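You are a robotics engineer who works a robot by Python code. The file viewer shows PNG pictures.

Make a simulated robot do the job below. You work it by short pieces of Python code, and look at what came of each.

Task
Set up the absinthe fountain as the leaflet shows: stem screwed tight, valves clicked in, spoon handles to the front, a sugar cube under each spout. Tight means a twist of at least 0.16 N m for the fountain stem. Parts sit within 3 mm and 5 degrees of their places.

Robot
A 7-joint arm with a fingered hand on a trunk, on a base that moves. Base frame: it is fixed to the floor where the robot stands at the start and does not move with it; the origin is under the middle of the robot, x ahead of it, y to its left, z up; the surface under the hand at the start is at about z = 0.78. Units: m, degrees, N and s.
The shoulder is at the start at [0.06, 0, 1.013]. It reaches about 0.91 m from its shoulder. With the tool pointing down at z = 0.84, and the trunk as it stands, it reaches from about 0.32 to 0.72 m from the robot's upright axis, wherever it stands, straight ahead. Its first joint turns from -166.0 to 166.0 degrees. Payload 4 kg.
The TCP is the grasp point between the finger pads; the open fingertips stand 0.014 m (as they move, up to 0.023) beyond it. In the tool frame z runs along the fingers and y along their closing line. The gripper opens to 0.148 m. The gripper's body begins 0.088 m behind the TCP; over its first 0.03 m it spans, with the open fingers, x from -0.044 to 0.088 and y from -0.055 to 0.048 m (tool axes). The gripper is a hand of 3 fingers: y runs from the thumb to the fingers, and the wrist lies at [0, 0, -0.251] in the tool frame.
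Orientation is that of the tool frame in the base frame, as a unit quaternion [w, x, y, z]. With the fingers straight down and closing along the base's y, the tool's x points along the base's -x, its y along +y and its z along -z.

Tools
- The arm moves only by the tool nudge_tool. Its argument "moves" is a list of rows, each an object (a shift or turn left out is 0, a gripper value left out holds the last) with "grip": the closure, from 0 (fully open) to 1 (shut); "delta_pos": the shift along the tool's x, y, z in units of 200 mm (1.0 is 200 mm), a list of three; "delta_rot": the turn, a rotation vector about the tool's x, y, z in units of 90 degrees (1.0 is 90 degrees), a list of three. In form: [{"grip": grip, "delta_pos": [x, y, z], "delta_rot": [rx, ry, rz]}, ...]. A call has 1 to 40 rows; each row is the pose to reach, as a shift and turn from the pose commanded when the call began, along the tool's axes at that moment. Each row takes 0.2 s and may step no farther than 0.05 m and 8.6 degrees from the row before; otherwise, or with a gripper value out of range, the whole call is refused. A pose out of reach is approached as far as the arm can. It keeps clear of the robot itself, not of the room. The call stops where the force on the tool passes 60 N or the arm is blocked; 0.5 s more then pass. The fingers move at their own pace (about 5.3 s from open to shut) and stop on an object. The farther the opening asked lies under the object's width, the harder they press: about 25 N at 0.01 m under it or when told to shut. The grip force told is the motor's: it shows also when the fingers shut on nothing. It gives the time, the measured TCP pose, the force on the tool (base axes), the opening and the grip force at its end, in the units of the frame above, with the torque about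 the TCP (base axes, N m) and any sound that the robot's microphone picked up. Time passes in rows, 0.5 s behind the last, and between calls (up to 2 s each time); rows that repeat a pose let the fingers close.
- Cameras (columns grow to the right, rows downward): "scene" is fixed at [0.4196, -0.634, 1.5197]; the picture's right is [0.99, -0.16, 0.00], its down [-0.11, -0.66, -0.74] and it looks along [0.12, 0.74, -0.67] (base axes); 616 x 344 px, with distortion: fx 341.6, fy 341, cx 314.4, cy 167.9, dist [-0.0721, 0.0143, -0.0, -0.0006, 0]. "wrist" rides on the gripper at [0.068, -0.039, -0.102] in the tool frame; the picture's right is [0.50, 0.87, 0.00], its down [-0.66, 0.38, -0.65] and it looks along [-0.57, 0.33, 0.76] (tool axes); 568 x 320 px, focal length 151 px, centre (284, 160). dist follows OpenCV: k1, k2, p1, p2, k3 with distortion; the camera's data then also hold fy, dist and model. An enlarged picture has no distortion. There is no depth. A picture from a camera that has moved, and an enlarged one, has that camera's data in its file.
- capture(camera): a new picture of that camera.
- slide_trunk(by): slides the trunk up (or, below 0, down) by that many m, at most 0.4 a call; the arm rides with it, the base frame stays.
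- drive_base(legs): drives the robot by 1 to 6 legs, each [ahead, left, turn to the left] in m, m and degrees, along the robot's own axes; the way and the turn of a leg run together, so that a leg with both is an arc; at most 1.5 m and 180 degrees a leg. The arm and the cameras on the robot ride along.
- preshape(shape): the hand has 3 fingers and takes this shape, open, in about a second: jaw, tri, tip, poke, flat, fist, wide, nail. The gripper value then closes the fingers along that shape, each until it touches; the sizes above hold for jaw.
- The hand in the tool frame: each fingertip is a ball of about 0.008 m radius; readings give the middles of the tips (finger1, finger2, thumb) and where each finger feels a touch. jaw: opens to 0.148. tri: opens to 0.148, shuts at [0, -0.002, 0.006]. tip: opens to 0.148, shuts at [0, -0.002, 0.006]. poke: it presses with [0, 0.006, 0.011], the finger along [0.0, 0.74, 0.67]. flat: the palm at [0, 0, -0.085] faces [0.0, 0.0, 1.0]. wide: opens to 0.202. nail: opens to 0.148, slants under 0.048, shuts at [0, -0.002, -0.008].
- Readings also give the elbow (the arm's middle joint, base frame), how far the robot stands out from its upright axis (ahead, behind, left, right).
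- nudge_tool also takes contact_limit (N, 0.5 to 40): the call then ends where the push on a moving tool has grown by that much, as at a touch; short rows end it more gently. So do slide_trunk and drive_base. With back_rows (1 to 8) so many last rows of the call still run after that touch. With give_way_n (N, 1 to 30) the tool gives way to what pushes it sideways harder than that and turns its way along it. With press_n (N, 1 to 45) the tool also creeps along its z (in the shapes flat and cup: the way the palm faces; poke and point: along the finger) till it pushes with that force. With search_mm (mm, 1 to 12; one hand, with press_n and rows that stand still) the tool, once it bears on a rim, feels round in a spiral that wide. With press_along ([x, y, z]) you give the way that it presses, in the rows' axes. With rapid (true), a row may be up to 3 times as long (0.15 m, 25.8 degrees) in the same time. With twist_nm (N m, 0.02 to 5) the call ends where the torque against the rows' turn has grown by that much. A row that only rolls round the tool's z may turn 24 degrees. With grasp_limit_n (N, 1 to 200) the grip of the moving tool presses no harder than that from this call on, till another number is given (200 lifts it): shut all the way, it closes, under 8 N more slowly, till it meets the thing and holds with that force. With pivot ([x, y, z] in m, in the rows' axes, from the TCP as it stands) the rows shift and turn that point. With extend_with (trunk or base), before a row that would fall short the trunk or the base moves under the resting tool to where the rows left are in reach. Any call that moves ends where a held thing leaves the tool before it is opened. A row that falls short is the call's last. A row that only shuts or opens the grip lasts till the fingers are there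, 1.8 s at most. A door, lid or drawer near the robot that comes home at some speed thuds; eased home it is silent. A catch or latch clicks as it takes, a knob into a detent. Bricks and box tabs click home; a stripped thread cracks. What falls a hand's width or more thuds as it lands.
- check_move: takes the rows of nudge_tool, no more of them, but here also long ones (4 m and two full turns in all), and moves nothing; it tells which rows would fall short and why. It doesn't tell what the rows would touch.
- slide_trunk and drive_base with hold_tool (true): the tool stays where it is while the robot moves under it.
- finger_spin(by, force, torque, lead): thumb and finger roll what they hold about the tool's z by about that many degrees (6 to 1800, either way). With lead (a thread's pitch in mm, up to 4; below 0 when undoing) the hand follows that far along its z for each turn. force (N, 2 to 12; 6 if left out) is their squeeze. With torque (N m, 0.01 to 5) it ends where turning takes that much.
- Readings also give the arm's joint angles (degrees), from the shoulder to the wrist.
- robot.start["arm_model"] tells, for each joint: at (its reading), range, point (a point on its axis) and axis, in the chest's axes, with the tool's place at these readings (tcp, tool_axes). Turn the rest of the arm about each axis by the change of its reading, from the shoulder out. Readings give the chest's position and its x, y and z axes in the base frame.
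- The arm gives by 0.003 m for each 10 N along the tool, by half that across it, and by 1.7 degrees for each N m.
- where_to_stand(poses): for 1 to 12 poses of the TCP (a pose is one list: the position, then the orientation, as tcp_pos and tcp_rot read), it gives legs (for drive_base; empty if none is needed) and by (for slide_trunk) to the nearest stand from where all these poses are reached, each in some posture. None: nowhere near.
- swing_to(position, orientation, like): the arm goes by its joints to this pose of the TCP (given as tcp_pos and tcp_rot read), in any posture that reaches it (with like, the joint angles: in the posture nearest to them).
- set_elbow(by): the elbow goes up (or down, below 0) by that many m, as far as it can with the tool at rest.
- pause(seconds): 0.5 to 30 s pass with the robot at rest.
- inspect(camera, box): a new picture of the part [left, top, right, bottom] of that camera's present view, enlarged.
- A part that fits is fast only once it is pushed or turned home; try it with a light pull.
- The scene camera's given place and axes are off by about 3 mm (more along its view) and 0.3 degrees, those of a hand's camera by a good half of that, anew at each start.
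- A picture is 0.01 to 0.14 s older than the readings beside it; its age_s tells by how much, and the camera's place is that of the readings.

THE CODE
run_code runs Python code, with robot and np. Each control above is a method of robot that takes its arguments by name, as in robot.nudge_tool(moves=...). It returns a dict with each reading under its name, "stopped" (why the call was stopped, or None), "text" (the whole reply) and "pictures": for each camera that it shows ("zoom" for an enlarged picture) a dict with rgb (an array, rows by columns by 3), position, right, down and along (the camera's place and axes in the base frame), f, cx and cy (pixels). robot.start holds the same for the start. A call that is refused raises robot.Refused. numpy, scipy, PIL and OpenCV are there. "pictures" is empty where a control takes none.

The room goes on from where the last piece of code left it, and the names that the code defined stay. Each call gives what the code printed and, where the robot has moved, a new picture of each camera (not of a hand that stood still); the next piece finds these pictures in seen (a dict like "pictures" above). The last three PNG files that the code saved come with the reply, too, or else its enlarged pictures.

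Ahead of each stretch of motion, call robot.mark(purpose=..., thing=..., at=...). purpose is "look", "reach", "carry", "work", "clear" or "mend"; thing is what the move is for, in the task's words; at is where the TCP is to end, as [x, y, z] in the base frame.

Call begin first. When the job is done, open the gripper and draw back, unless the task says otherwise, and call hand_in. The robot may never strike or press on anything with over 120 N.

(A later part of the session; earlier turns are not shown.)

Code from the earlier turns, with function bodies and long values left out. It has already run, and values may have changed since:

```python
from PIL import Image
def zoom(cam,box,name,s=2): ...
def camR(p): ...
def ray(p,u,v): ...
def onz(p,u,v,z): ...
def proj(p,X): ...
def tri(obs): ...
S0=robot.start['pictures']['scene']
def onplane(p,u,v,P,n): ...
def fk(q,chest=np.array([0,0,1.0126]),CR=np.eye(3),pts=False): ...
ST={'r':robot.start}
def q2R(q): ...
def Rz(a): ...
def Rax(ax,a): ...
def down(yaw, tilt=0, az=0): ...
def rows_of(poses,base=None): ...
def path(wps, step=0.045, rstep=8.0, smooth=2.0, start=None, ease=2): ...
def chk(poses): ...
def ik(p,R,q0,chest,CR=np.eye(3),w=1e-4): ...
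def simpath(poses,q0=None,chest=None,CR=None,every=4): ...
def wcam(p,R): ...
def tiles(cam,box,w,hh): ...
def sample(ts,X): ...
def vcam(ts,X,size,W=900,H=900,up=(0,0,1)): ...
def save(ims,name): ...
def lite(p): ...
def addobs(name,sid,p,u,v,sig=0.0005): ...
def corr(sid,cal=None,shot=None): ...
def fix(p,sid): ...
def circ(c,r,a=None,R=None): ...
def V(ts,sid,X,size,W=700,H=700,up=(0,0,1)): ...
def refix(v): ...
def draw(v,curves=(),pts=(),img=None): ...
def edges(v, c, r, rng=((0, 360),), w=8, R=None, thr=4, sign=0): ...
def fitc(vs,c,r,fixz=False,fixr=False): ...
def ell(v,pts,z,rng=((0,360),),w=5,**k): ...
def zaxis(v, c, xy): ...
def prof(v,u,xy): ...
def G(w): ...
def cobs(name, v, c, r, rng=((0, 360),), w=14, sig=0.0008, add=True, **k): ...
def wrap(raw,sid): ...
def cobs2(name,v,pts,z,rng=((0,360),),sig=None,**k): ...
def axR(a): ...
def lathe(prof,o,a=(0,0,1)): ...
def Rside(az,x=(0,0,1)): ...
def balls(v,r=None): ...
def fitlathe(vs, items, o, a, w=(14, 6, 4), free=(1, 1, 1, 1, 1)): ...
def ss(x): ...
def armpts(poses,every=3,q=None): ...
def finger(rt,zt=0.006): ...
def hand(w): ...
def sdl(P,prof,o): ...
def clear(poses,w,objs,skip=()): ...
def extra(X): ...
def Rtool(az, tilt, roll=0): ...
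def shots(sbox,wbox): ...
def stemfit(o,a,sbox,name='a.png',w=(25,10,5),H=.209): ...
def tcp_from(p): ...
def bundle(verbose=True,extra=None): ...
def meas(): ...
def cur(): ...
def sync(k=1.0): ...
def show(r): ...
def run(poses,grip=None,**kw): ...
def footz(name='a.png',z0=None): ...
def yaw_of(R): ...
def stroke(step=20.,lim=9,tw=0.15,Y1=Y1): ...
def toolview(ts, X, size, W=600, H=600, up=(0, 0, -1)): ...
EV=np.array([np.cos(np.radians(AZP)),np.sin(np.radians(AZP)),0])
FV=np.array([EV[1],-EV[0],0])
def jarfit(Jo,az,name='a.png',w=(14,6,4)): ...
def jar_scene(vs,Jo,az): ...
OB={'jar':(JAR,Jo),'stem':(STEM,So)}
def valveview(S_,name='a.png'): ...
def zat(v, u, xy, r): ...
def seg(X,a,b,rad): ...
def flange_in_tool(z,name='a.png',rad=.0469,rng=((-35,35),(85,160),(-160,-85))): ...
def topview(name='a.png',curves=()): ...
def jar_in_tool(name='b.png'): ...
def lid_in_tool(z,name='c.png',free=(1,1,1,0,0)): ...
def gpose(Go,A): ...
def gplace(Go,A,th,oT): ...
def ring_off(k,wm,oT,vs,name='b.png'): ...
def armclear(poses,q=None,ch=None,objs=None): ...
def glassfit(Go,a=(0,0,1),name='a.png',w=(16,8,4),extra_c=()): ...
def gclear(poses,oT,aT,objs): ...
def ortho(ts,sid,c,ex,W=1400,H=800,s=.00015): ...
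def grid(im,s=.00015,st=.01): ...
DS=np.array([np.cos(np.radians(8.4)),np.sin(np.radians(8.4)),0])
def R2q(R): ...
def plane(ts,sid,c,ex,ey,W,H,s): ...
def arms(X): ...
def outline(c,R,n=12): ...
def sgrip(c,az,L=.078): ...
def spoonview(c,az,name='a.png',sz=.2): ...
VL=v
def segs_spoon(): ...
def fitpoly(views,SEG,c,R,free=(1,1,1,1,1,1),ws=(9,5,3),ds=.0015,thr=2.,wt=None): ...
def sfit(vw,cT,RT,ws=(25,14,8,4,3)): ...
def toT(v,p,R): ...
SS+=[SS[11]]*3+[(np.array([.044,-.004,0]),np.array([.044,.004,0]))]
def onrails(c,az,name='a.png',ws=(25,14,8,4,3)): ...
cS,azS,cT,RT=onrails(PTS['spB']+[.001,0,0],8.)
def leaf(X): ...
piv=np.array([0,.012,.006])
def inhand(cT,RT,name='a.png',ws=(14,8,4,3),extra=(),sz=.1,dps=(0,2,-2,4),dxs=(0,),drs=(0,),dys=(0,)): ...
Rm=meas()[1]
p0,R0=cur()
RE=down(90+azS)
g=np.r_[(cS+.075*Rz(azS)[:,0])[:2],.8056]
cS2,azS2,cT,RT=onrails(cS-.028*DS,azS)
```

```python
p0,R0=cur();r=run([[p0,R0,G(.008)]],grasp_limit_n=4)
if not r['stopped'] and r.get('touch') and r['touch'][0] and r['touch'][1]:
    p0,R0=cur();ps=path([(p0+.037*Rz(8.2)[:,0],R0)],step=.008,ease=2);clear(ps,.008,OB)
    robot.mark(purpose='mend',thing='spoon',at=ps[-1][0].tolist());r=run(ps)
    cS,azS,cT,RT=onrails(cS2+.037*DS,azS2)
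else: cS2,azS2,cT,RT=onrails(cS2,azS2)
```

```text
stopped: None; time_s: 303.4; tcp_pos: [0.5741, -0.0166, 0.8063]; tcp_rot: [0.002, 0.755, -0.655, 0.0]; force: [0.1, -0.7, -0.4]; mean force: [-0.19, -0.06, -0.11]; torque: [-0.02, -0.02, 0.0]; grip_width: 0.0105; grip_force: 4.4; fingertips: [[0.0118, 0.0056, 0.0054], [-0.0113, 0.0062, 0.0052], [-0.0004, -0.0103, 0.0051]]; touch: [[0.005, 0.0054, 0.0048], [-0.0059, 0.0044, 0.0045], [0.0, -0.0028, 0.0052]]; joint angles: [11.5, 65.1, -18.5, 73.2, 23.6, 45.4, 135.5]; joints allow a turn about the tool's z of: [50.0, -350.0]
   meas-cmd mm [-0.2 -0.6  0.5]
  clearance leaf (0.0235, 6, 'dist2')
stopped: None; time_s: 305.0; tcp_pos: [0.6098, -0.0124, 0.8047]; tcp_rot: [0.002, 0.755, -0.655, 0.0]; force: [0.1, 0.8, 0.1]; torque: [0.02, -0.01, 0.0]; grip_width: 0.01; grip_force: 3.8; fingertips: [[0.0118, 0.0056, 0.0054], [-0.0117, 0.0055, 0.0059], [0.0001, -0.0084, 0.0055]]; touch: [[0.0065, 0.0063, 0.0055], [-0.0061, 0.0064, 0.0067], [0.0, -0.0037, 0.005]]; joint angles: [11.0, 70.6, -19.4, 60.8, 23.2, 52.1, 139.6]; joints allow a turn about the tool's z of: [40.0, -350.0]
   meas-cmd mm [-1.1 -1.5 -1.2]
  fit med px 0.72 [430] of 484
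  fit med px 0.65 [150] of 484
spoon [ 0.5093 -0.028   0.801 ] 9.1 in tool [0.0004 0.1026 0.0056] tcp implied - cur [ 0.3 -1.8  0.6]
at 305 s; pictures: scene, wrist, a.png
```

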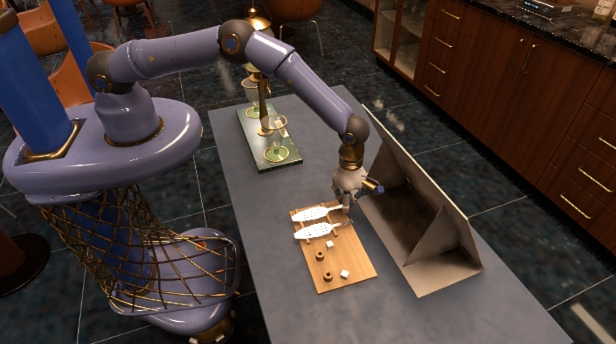

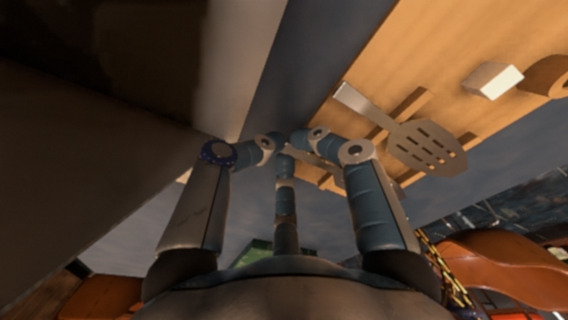

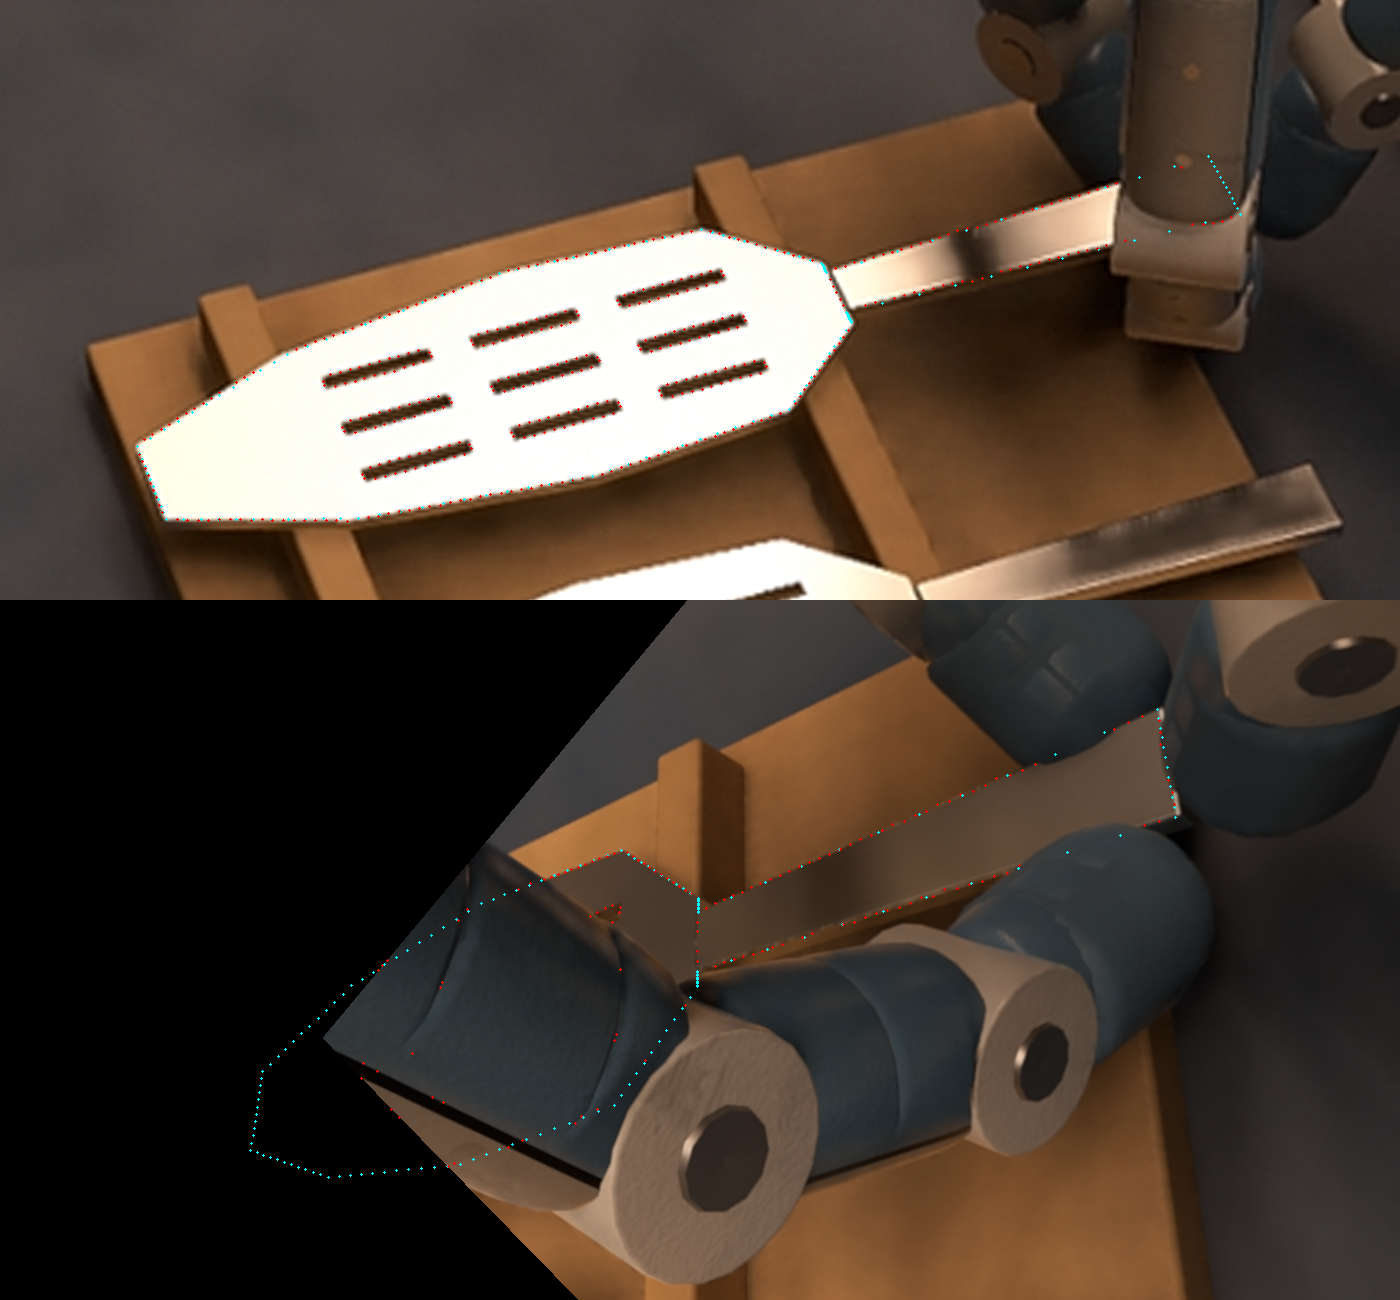

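```python
def minclear(poses,w,objs,skip=()):
    ws=w if hasattr(w,'__len__') else [w]*len(poses);m=9
    for P,ww in zip(poses,ws):
        S,nm=hand(ww);X=P[0]+S[:,:3]@P[1].T;k=np.array([n[:3] not in skip for n in nm])
        for n,(prof,o) in objs.items(): m=min(m,((prof(X) if callable(prof) else sdl(X,prof,o))-S[:,3])[k].min())
    return m
p0,R0=cur();RS=down(180+azS-1.9);h=cS+.071*Rz(azS)[:,0]+RS[:,1]*.0045;h[2]=.835
ps=path([(p0+[-.004,0,.018],R0),(h+[.005,0,0],down(125)),(h,RS)],step=.012,rstep=8.3,smooth=1.5,ease=1)
clear(ps,.022,OB);clear(ps[-1:],.148,OB);assert minclear(ps,.022,OB)>.012 and minclear(ps[-1:],.148,OB)>.012
robot.mark(purpose='mend',thing='spoon',at=h.tolist())
r=run([[p0,R0,G(.022)]]+ps)
r=show(robot.preshape(shape='nail'));print(r['text'])
```

```text
clearance leaf (0.0164, 11, 'cam')
  clearance leaf (0.0202, 0, 'cam')
stopped: None; time_s: 309.3; tcp_pos: [0.5797, -0.0207, 0.8339]; tcp_rot: [0.002, 0.998, 0.063, 0.002]; force: [-0.1, -1.0, -0.8]; torque: [0.01, -0.02, -0.02]; grip_width: 0.0217; grip_force: 0.0; fingertips: [[0.0174, 0.0098, 0.0058], [-0.0166, 0.0095, 0.0063], [-0.0013, -0.0187, 0.0062]]; joint angles: [21.6, 60.8, -1.7, 72.6, 1.9, 46.3, 59.3]; joints allow a turn about the tool's z of: [140.0, -260.0]
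   meas-cmd mm [-0.3  0.5 -1.1]
stopped: None; time_s: 310.2; tcp_pos: [0.5797, -0.0207, 0.8338]; tcp_rot: [0.002, 0.998, 0.061, 0.002]; force: [-0.3, -0.8, 0.3]; torque: [0.02, -0.01, 0.0]; grip_width: 0.1405; grip_force: 0.0; fingertips: [[0.0704, 0.0397, 0.0068], [-0.0696, 0.0399, 0.0069], [0.0, -0.0815, 0.0071]]; joint angles: [21.6, 60.9, -1.7, 72.5, 2.0, 46.3, 59.4]
time_s: 310.2
tcp_pos: [0.5797, -0.0207, 0.8338]
tcp_rot: [0.002, 0.998, 0.061, 0.002]
force: [-0.3, -0.8, 0.3]
torque: [0.02, -0.01, 0.0]
grip_width: 0.1405
grip_force: 0.0
shape: nail
fingertips: [[0.0704, 0.0397, 0.0068], [-0.0696, 0.0399, 0.0069], [0.0, -0.0815, 0.0071]]
joint angles: [21.6, 60.9, -1.7, 72.5, 2.0, 46.3, 59.4]
elbow: [0.3375, 0.0811, 1.2817]
trunk travel left (down, up): [-0.584, 0.006]
robot x, y, heading: [-0.0094, 0.1959, 0.1]
stands out: [0.678, 0.299, 0.326, 0.303]
chest position: [-0.0112, 0.1977, 1.1484]
chest axes: [[1.0, 0.004, -0.0001], [-0.004, 1.0, 0.0], [0.0001, 0.0, 1.0]]
at 310 s; pictures: scene, wrist
```

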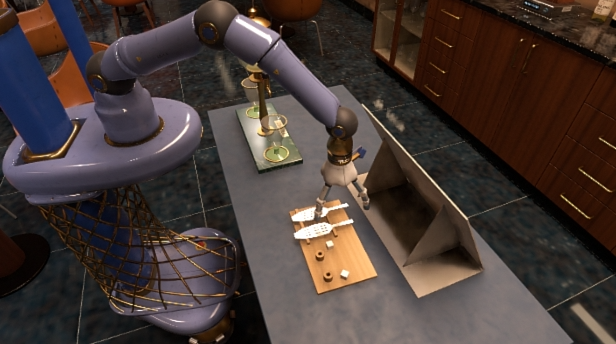

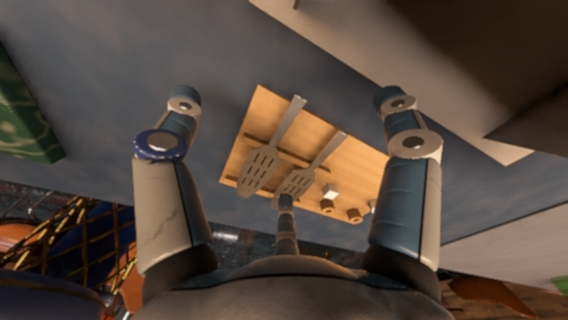

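```python
p0,R0=cur()
smA,wmA,sidA=shots(None,[230,85,385,230]);WA=dict(wm=wmA,sid=sidA,p=p0,R=meas()[1])
ps=path([(p0-[0,0,.012],R0)],step=.001,ease=2);ps[0][2]=G(.026)
r=run(ps+[[ps[-1][0],R0,G(.026)]]*9)
p0,R0=cur();u=proj(S0,p0)[0].astype(int);sm,wm,sid=shots([u[0]-50,u[1]-32,u[0]+50,u[1]+24],[200,100,370,205])
Image.fromarray(np.vstack([V(sm,'S',p0+[0,0,.008],.06,1400,700)['rgb'],toolview(wm,[0,0,-.01],.055,1400,700)['rgb']])).save('a.png')
```

```text
stopped: None; time_s: 317.2; tcp_pos: [0.5791, -0.0232, 0.8223]; tcp_rot: [0.002, 0.998, 0.061, 0.002]; force: [0.8, -0.2, 0.1]; mean force: [0.07, -0.32, 0.01]; torque: [0.03, -0.01, 0.0]; grip_width: 0.0255; grip_force: 0.1; fingertips: [[0.0182, 0.0113, -0.008], [-0.0184, 0.0106, -0.0072], [-0.0005, -0.0214, -0.0084]]; joint angles: [21.7, 62.5, -1.7, 71.6, 2.1, 45.6, 59.2]; joints allow a turn about the tool's z of: [140.0, -260.0]
   meas-cmd mm [-0.8 -2.1 -0.4]
at 317 s; pictures: scene, wrist, a.png
```

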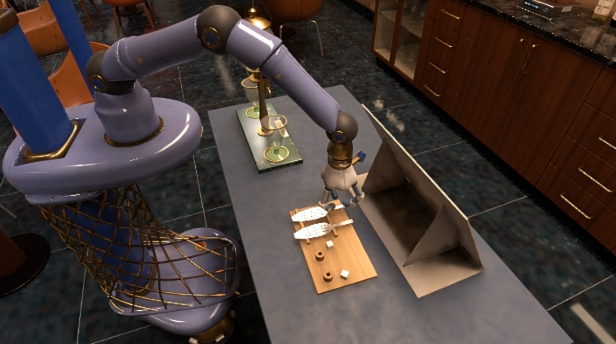

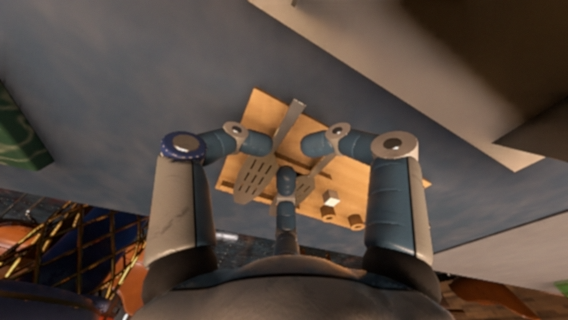

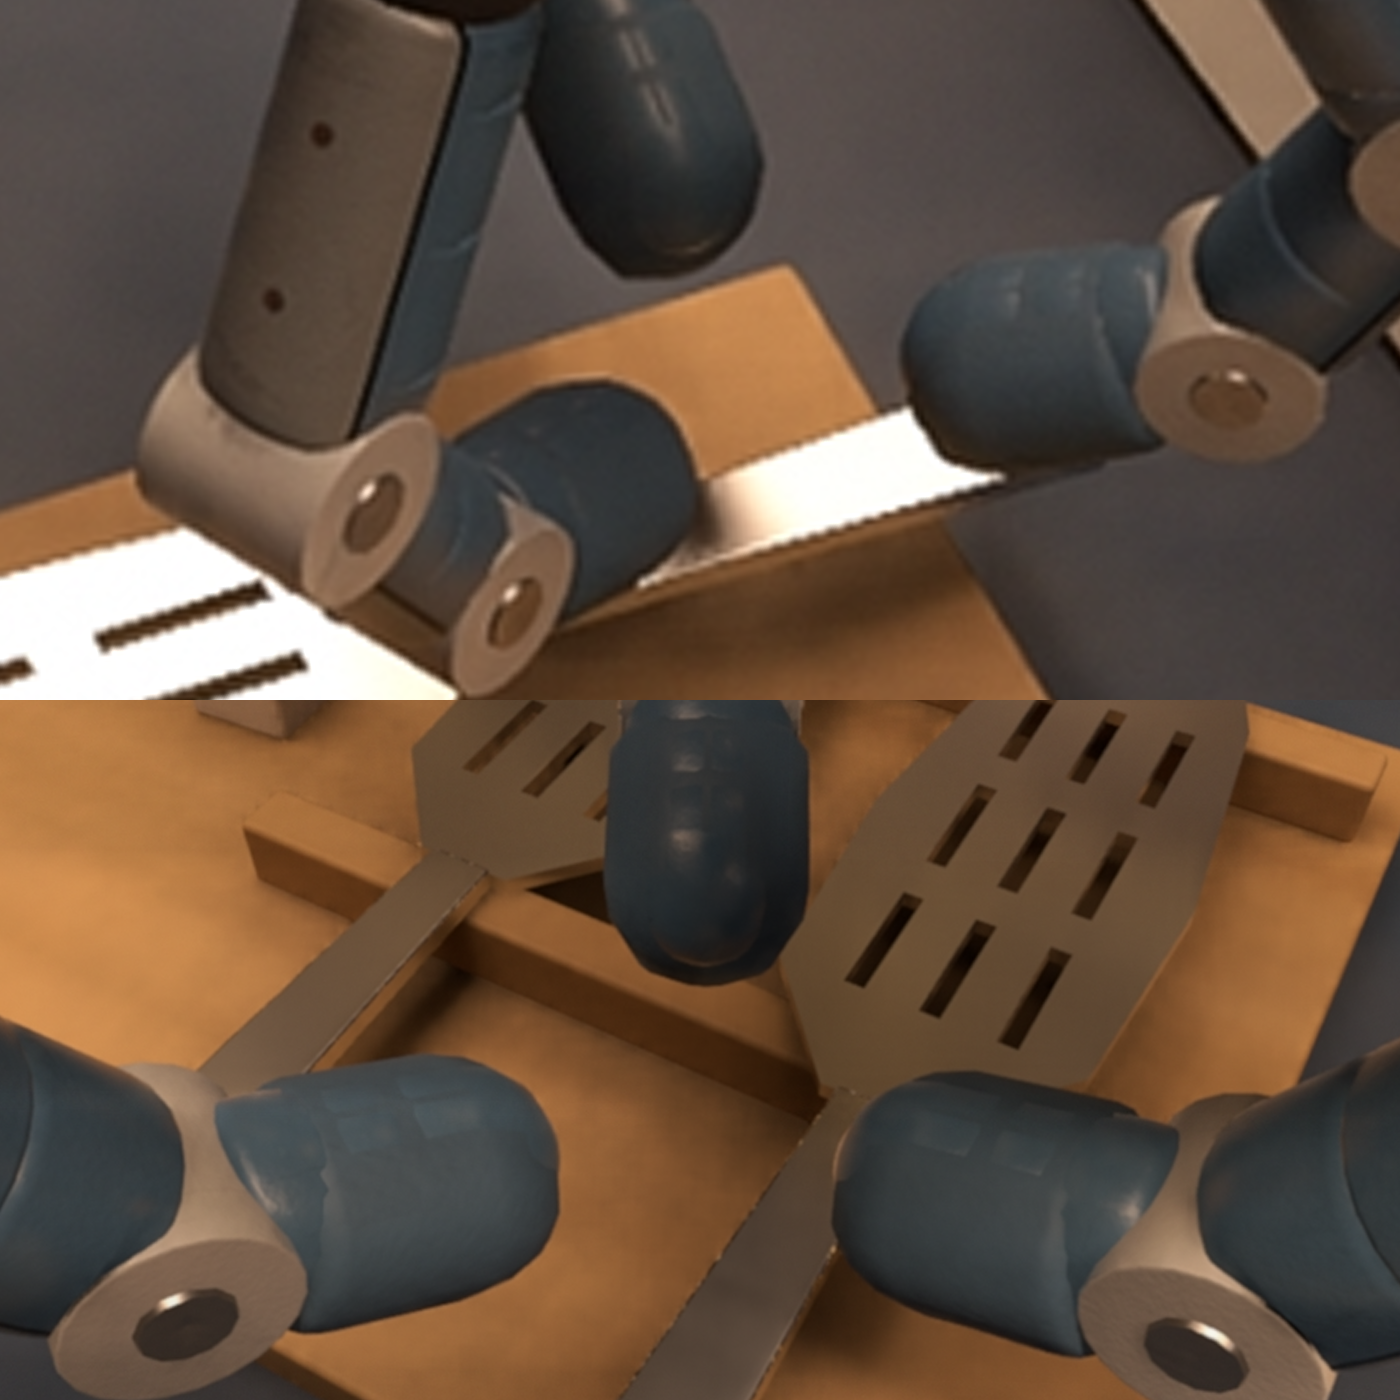

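```python
cS,azS,cT,RT=onrails(cS,azS)
for R_,w in((cur()[1],.026),): clear([[cS+.074*Rz(azS)[:,0]+R_[:,1]*.0036-[0,0,.0095],R_]],w,OB)
```

```text
fit med px 0.75 [397] of 484
  fit med px 0.46 [415] of 484
spoon [ 0.5094 -0.0282  0.801 ] 8.98 in tool [-0.07   -0.0037  0.0216] tcp implied - cur [-0.5 -1.6  0.2]
  clearance leaf (0.009, 0, 'cam')
at 317 s; pictures: a.png
```

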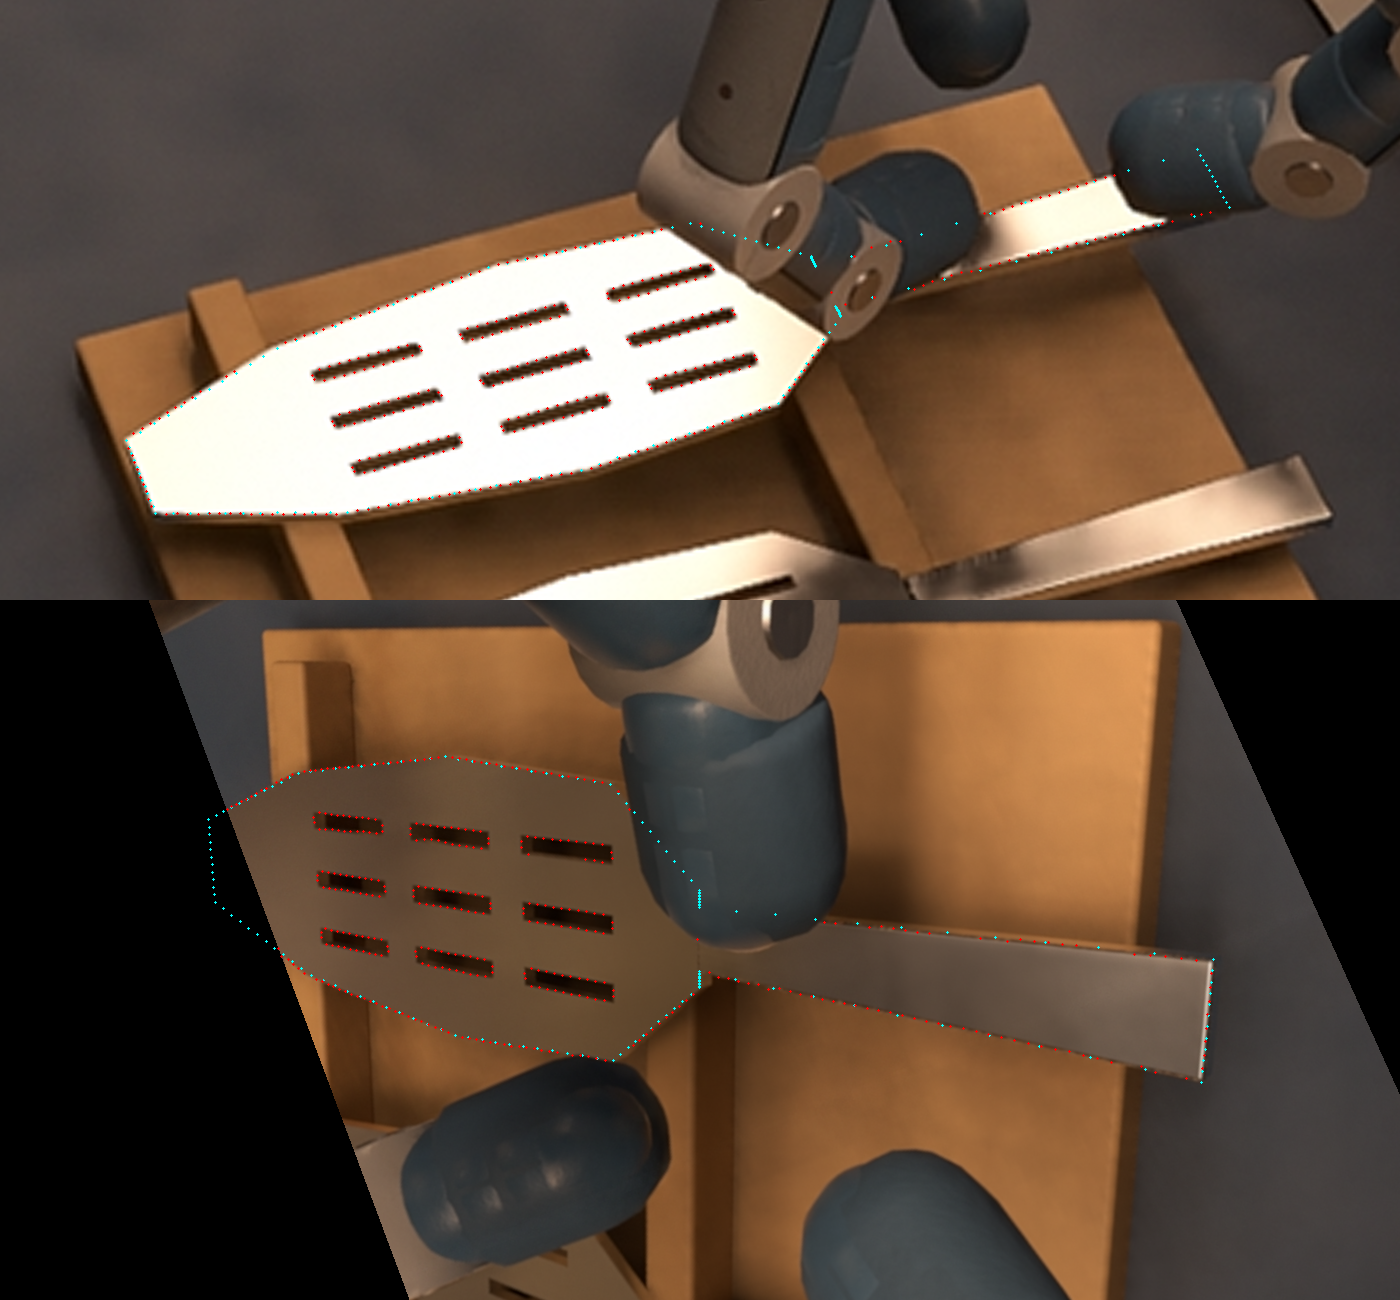

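```python
tv=toolview(wm,[0,0,-.01],.055,1400,700)
for nm_,an,sg,u in(('f1',30,-1,(170,605)),('th',270,1,(1215,562))):
    e=np.array([np.cos(np.radians(an)),np.sin(np.radians(an)),0]);n=np.array([-e[1],e[0],0])*sg;o,d=ray(tv,*u);X=o+d*(.0082-o@n)/(d@n);print(nm_,'DIP r,z',X@e,X[2])
# strut: foot and top from the scene picture
ft=onz(VL,466,858,.7855);print('foot',ft,ft@FV,-(ft-[.673,.121,0])@EV)
o,d=ray(VL,651,230);X=o+d*((ft-o)@EV)/(d@EV);print('top',X,X@FV)
p0,R0=cur();u=proj(S0,p0+[.07,.04,.11])[0].astype(int);sm2=tiles('scene',[u[0]-50,u[1]-30,u[0]+50,u[1]+60],100,56);v=V(sm2,'S',p0+[.06,.04,.05],.22,1000,1100)
S_,nm_=hand(.026);cm=[circ(p0+R0@s[:3],s[3]) for s,n in zip(S_,nm_) if n=='cam']
save([draw(v,cm[:1]+[np.linspace(ft,X,60),np.linspace(p0+R0@[.088,-.02,-.115],p0+R0@[.088,-.06,-.115],30)])],'a.png')
```

```text
f1 DIP r,z 0.04254176748496156 -0.017879675161189434
th DIP r,z 0.040942314391700874 -0.023962115367257827
foot [0.6532 0.0258 0.7855] 0.6450048375593116 0.08927457831172145
top [0.7108 0.0376 0.9887] 0.703862026596641
at 317 s; pictures: a.png
```

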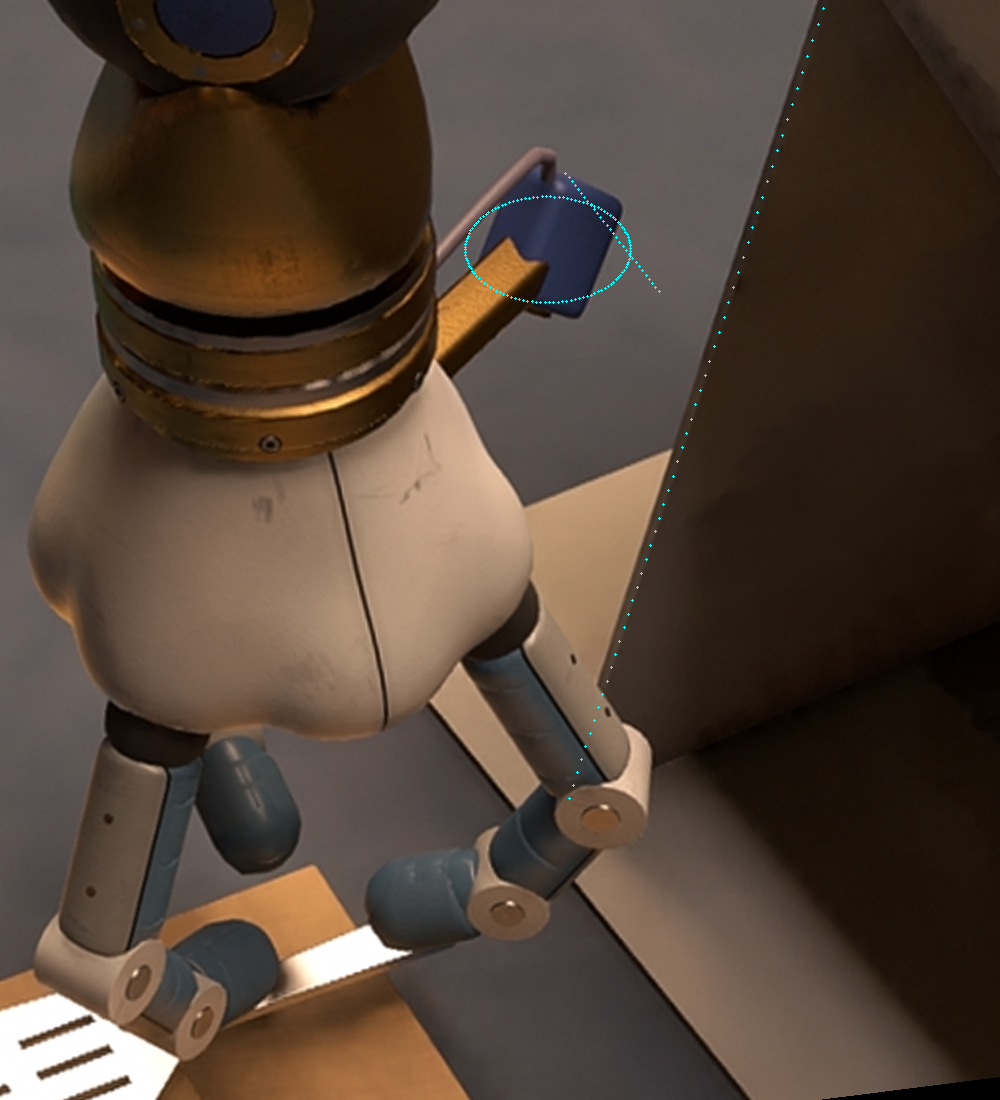

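```python
def leaf(X):
    t=np.array([.673,.121,1.045]);q=X-t;s=-(q@EV);P=np.c_[q@FV,q[:,2]]
    def sg(a,b): a=np.array(a);e=np.array(b)-a;k=np.clip((P-a)@e/(e@e),0,1);return np.linalg.norm(P-a-k[:,None]*e,axis=1)
    d=np.hypot(sg((0,0),(.1,-.263)),s-np.clip(s,0,.425))
    for s0 in(.087,.338): d=np.minimum(d,np.hypot(sg((.02,-.056),(-.039,-.26)),s-s0)-.002)
    return d
OB['leaf']=(leaf,None)
Rm=meas()[1];pt=cS-Rm@cT;vt=toT(v,pt,Rm)
for hw in(.007,.008,.009):
  for nm_,vv,an,sg,u in(('DIP1 s',vt,30,1,(508,912)),('DIP1 w',tv,30,-1,(170,605)),('PIP1',vt,30,1,(601,819)),('DIP2',vt,150,-1,(202,1021)),('PIP2',vt,150,-1,(139,982)),('DIPt',tv,270,1,(1215,562))):
    e=np.array([np.cos(np.radians(an)),np.sin(np.radians(an)),0]);n=np.array([-e[1],e[0],0])*sg;o,d=ray(vv,*u);X=o+d*(hw-o@n)/(d@n);print(hw,nm_,(X@e).round(4),X[2].round(4))
```

```text
0.007 DIP1 s 0.042 -0.0145
0.007 DIP1 w 0.0427 -0.0162
0.007 PIP1 0.0599 -0.042
0.007 DIP2 0.0404 -0.014
0.007 PIP2 0.0575 -0.0411
0.007 DIPt 0.041 -0.0223
0.008 DIP1 s 0.0421 -0.0156
0.008 DIP1 w 0.0426 -0.0176
0.008 PIP1 0.06 -0.0431
0.008 DIP2 0.0416 -0.0157
0.008 PIP2 0.0586 -0.0427
0.008 DIPt 0.0409 -0.0237
0.009 DIP1 s 0.0422 -0.0167
0.009 DIP1 w 0.0425 -0.019
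0.009 PIP1 0.06 -0.0441
0.009 DIP2 0.0428 -0.0175
0.009 PIP2 0.0597 -0.0444
0.009 DIPt 0.0409 -0.025
at 317 s; pictures: none, as the robot has not moved
```

```python
ST['cmd']=(cS-meas()[1]@cT,cur()[1]);p0,R0=cur();dl=np.array([.006,-.0016,.0308])
ps=path([(p0+R0@[dl[0],dl[1],.016],R0),(p0+R0@dl,R0)],step=.006,smooth=1,ease=1);clear(ps,.026,OB);assert minclear(ps,.026,OB)>.008
robot.mark(purpose='reach',thing='spoon',at=ps[-1][0].tolist())
r=run(ps,contact_limit=2)
cS,azS,cT,RT=onrails(cS,azS,'b.png')
if not r['stopped'] and abs(cT[2]+.0092)<.0008:
    p0,R0=cur();r=run([[p0,R0,G(.007)]],grasp_limit_n=6)
def inhand(cT,RT,name='a.png',ws=(14,8,4,3),extra=(),sz=.1,dps=(0,2,-2,4),dxs=(0,),drs=(0,),dys=(0,)):
    p0,R0=cur();Rm=meas()[1];cw=p0+Rm@(cT+.03*RT[:,0]);u=proj(S0,cw)[0].astype(int)
    sm,wm,sid=shots([u[0]-50,max(0,u[1]-32),u[0]+50,max(0,u[1]-32)+56],[175,95,345,250])
    vs=V(sm,'S',cw,sz,1400,600);vw=toolview(wm,cT+.04*RT[:,0],.075,1400,700,up=(0,1,0))
    best=None;g=cT+RT[:,0]*(-cT[0]/RT[0,0])
    import io,contextlib
    with contextlib.redirect_stdout(io.StringIO()):
      for dp in dps:
       for dx in dxs:
        for dr in drs:
         for dy in dys:
          Q=Rax(RT[:,1],-dp)@Rax(RT[:,0],dr)@Rax(RT[:,2],dy);c,R,E=fitpoly([vw],SS,g+Q@(cT-g)+dx*RT[:,0],Q@RT,ws=ws,thr=1.3)
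          n=len(E[0])
          if best is None or n>best[2]: best=(c,R,n)
    cT,RT,E=fitpoly([vw],SS,best[0],best[1],ws=(6,4,3),thr=1.5);Rw=Rm@RT
    print('slot in tool',cT,'at grip',cT+RT[:,0]*(-cT[0]/RT[0,0]),'| world',p0+Rm@cT,'az',np.degrees(np.arctan2(Rw[1,0],Rw[0,0])).round(2),'pitch(handle up)',np.degrees(np.arcsin(Rw[2,0])).round(2),'roll',np.degrees(np.arcsin(Rw[2,1])).round(2))
    Image.fromarray(np.vstack([draw(vs,[outline(p0+Rm@cT,Rm@RT)]+list(extra)),draw(vw,[outline(cT,RT)]+[(e-p0)@Rm for e in extra],E[0])])).save(name);return cT,RT,vs,vw,sm,wm
cT,RT,vs,vw,sm,wm=inhand(cT,RT,dps=(0,2,-2),drs=(0,-7),dys=(-1,1))
```

```text
clearance leaf (0.0119, 6, 'cam')
stopped: stopped in row 7: the force on the tool changed by as much as was asked; the commanded pose now lies on the row's line, as far along as the tool got; time_s: 319.6; tcp_pos: [0.5855, -0.0187, 0.7925]; tcp_rot: [0.002, 0.998, 0.061, 0.002]; force: [-0.4, 0.0, 0.9]; torque: [-0.03, 0.06, -0.02]; grip_width: 0.0259; grip_force: 0.0; fingertips: [[0.0182, 0.0113, -0.008], [-0.0184, 0.0106, -0.0072], [-0.0005, -0.0214, -0.0084]]; touch: [None, [-0.0342, 0.0179, -0.0069], None]; joint angles: [21.2, 66.9, -1.9, 68.3, 2.3, 44.5, 59.6]; joints allow a turn about the tool's z of: [140.0, -260.0]
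   meas-cmd mm [0.4 2.2 0.5]
  fit med px 0.68 [425] of 484
  fit med px 0.51 [242] of 484
spoon [ 0.5095 -0.0282  0.801 ] 9.05 in tool [-0.0762 -0.0016 -0.0083] tcp implied - cur [-0.1 -1.8  0.5]
  fit med px 0.41 [445] of 484
slot in tool [-0.0761 -0.0016 -0.0086] at grip [ 0.     -0.0037 -0.0083] | world [ 0.5097 -0.0264  0.8008] az 8.62 pitch(handle up) -0.01 roll -0.74
at 320 s; pictures: scene, wrist, b.png, a.png
```

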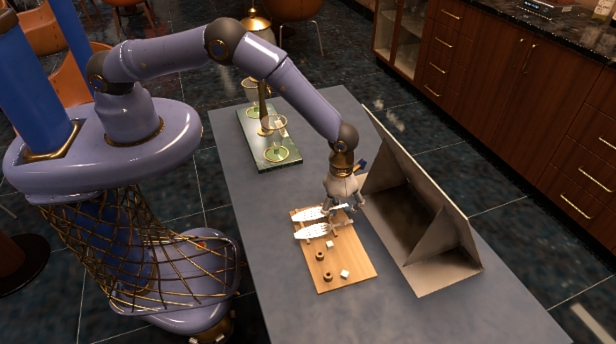

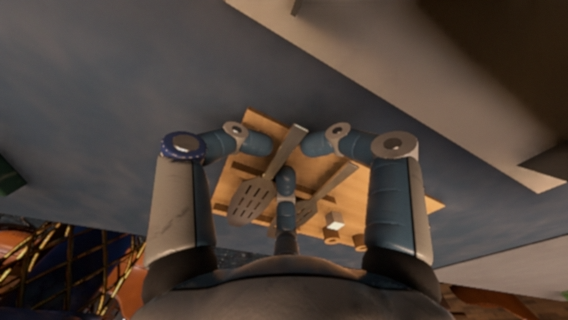

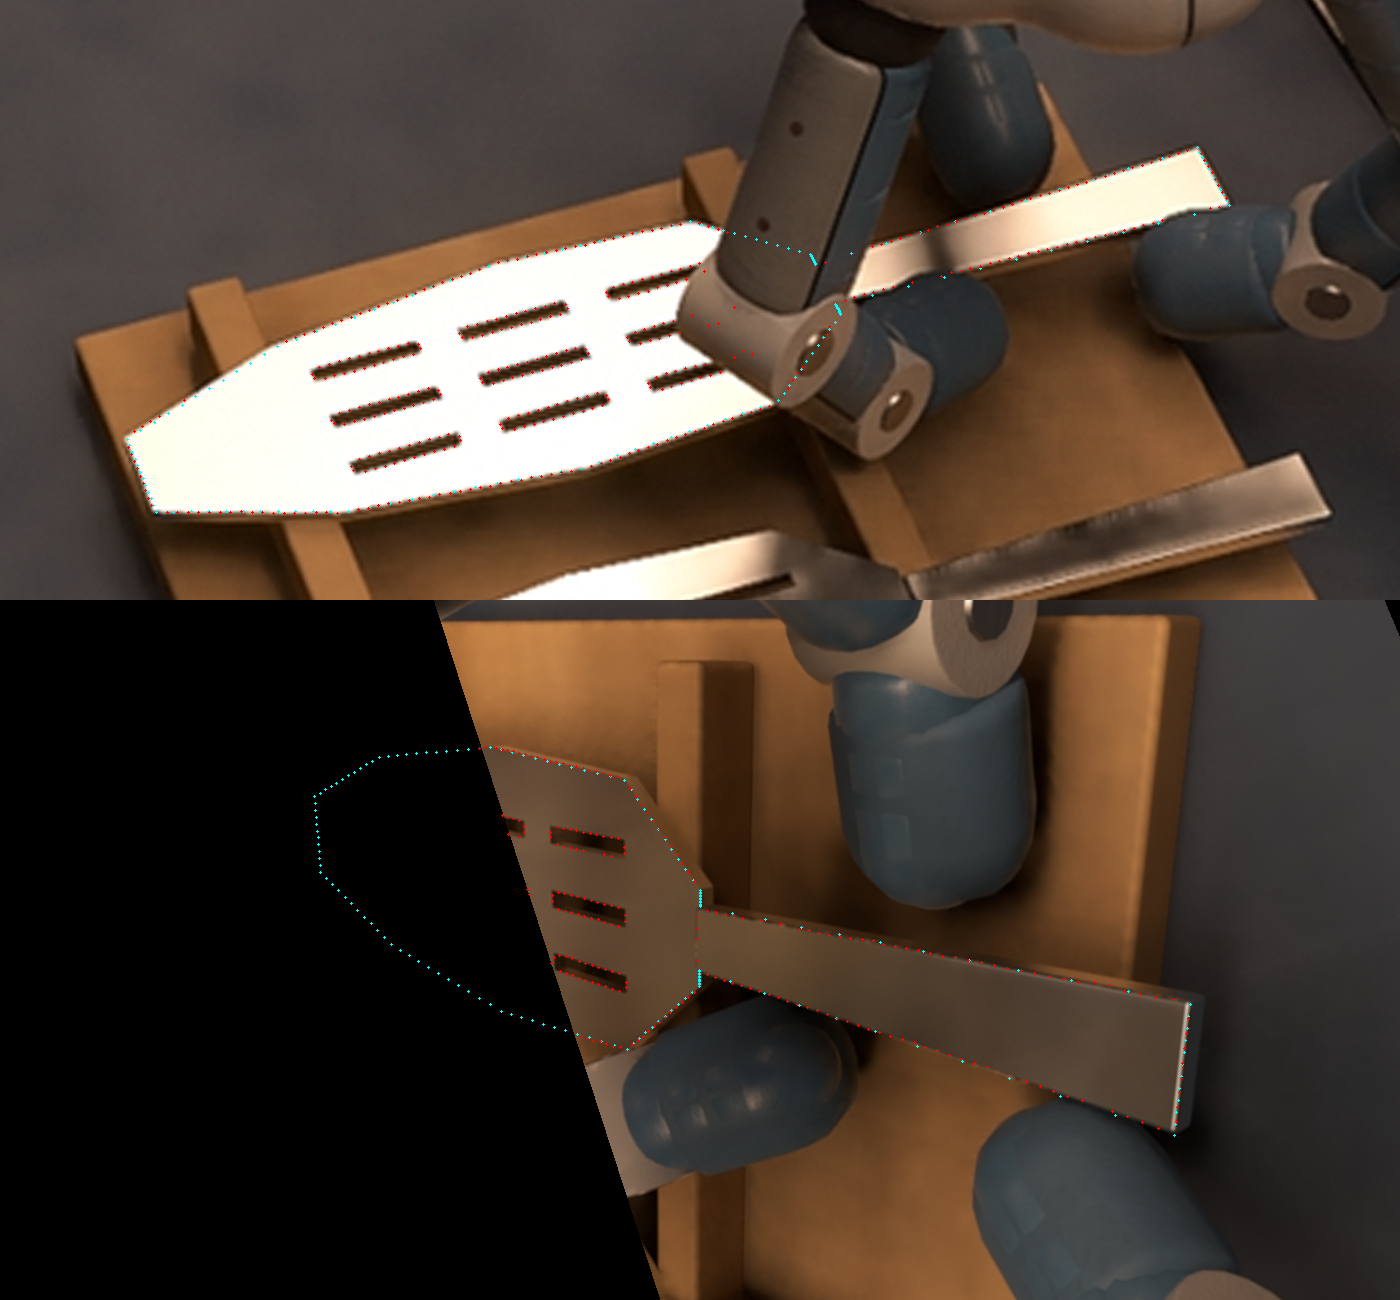

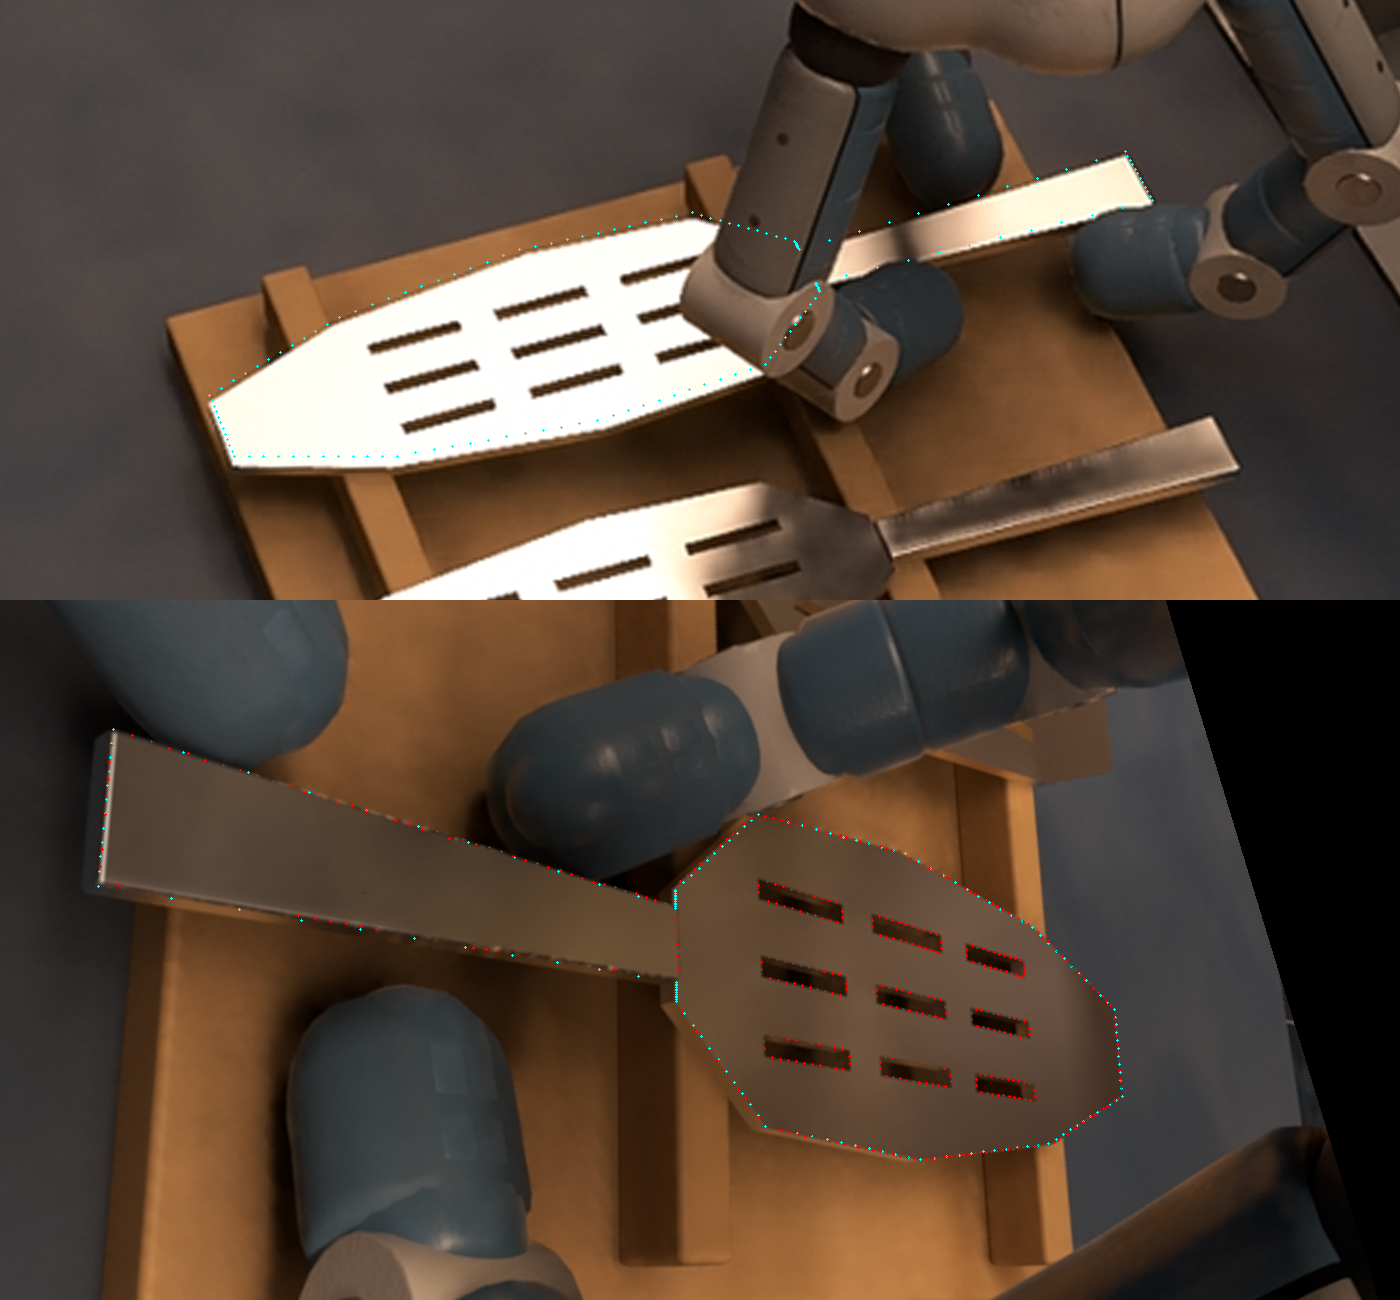

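```python
p0,R0=cur();g=p0+R0@[0,.0004,.0006]
r=run([[p0+R0@[0,.0002,0],R0,G(.007)],[p0+R0@[0,.0004,0.0002],R0],[g,R0],[g,R0],[g,R0]],grasp_limit_n=6)
cT,RT,vs,vw,sm,wm=inhand(cT,RT,dps=(0,2,-2),drs=(0,-7),dys=(-1,1))
```

```text
stopped: None; time_s: 321.4; tcp_pos: [0.5857, -0.0186, 0.7927]; tcp_rot: [0.002, 0.998, 0.061, 0.002]; force: [0.1, -0.2, 0.6]; mean force: [0.32, -0.21, 0.0]; torque: [-0.01, 0.03, 0.02]; grip_width: 0.0138; grip_force: 6.1; fingertips: [[0.0088, 0.0069, -0.0107], [-0.0088, 0.0073, -0.0104], [0.0001, -0.0147, -0.0096]]; touch: [[0.008, 0.001, -0.0081], [-0.009, 0.0008, -0.0094], [-0.0003, -0.0104, -0.0091]]; joint angles: [21.2, 66.9, -1.8, 68.4, 2.3, 44.4, 59.6]; joints allow a turn about the tool's z of: [140.0, -260.0]
   meas-cmd mm [0.1 0.5 0.8]
  fit med px 0.3 [427] of 484
slot in tool [-0.0757 -0.0022 -0.0085] at grip [ 0.     -0.0044 -0.0081] | world [ 0.5101 -0.0259  0.8003] az 8.66 pitch(handle up) -0.08 roll -0.79
at 321 s; pictures: scene, wrist, a.png
```

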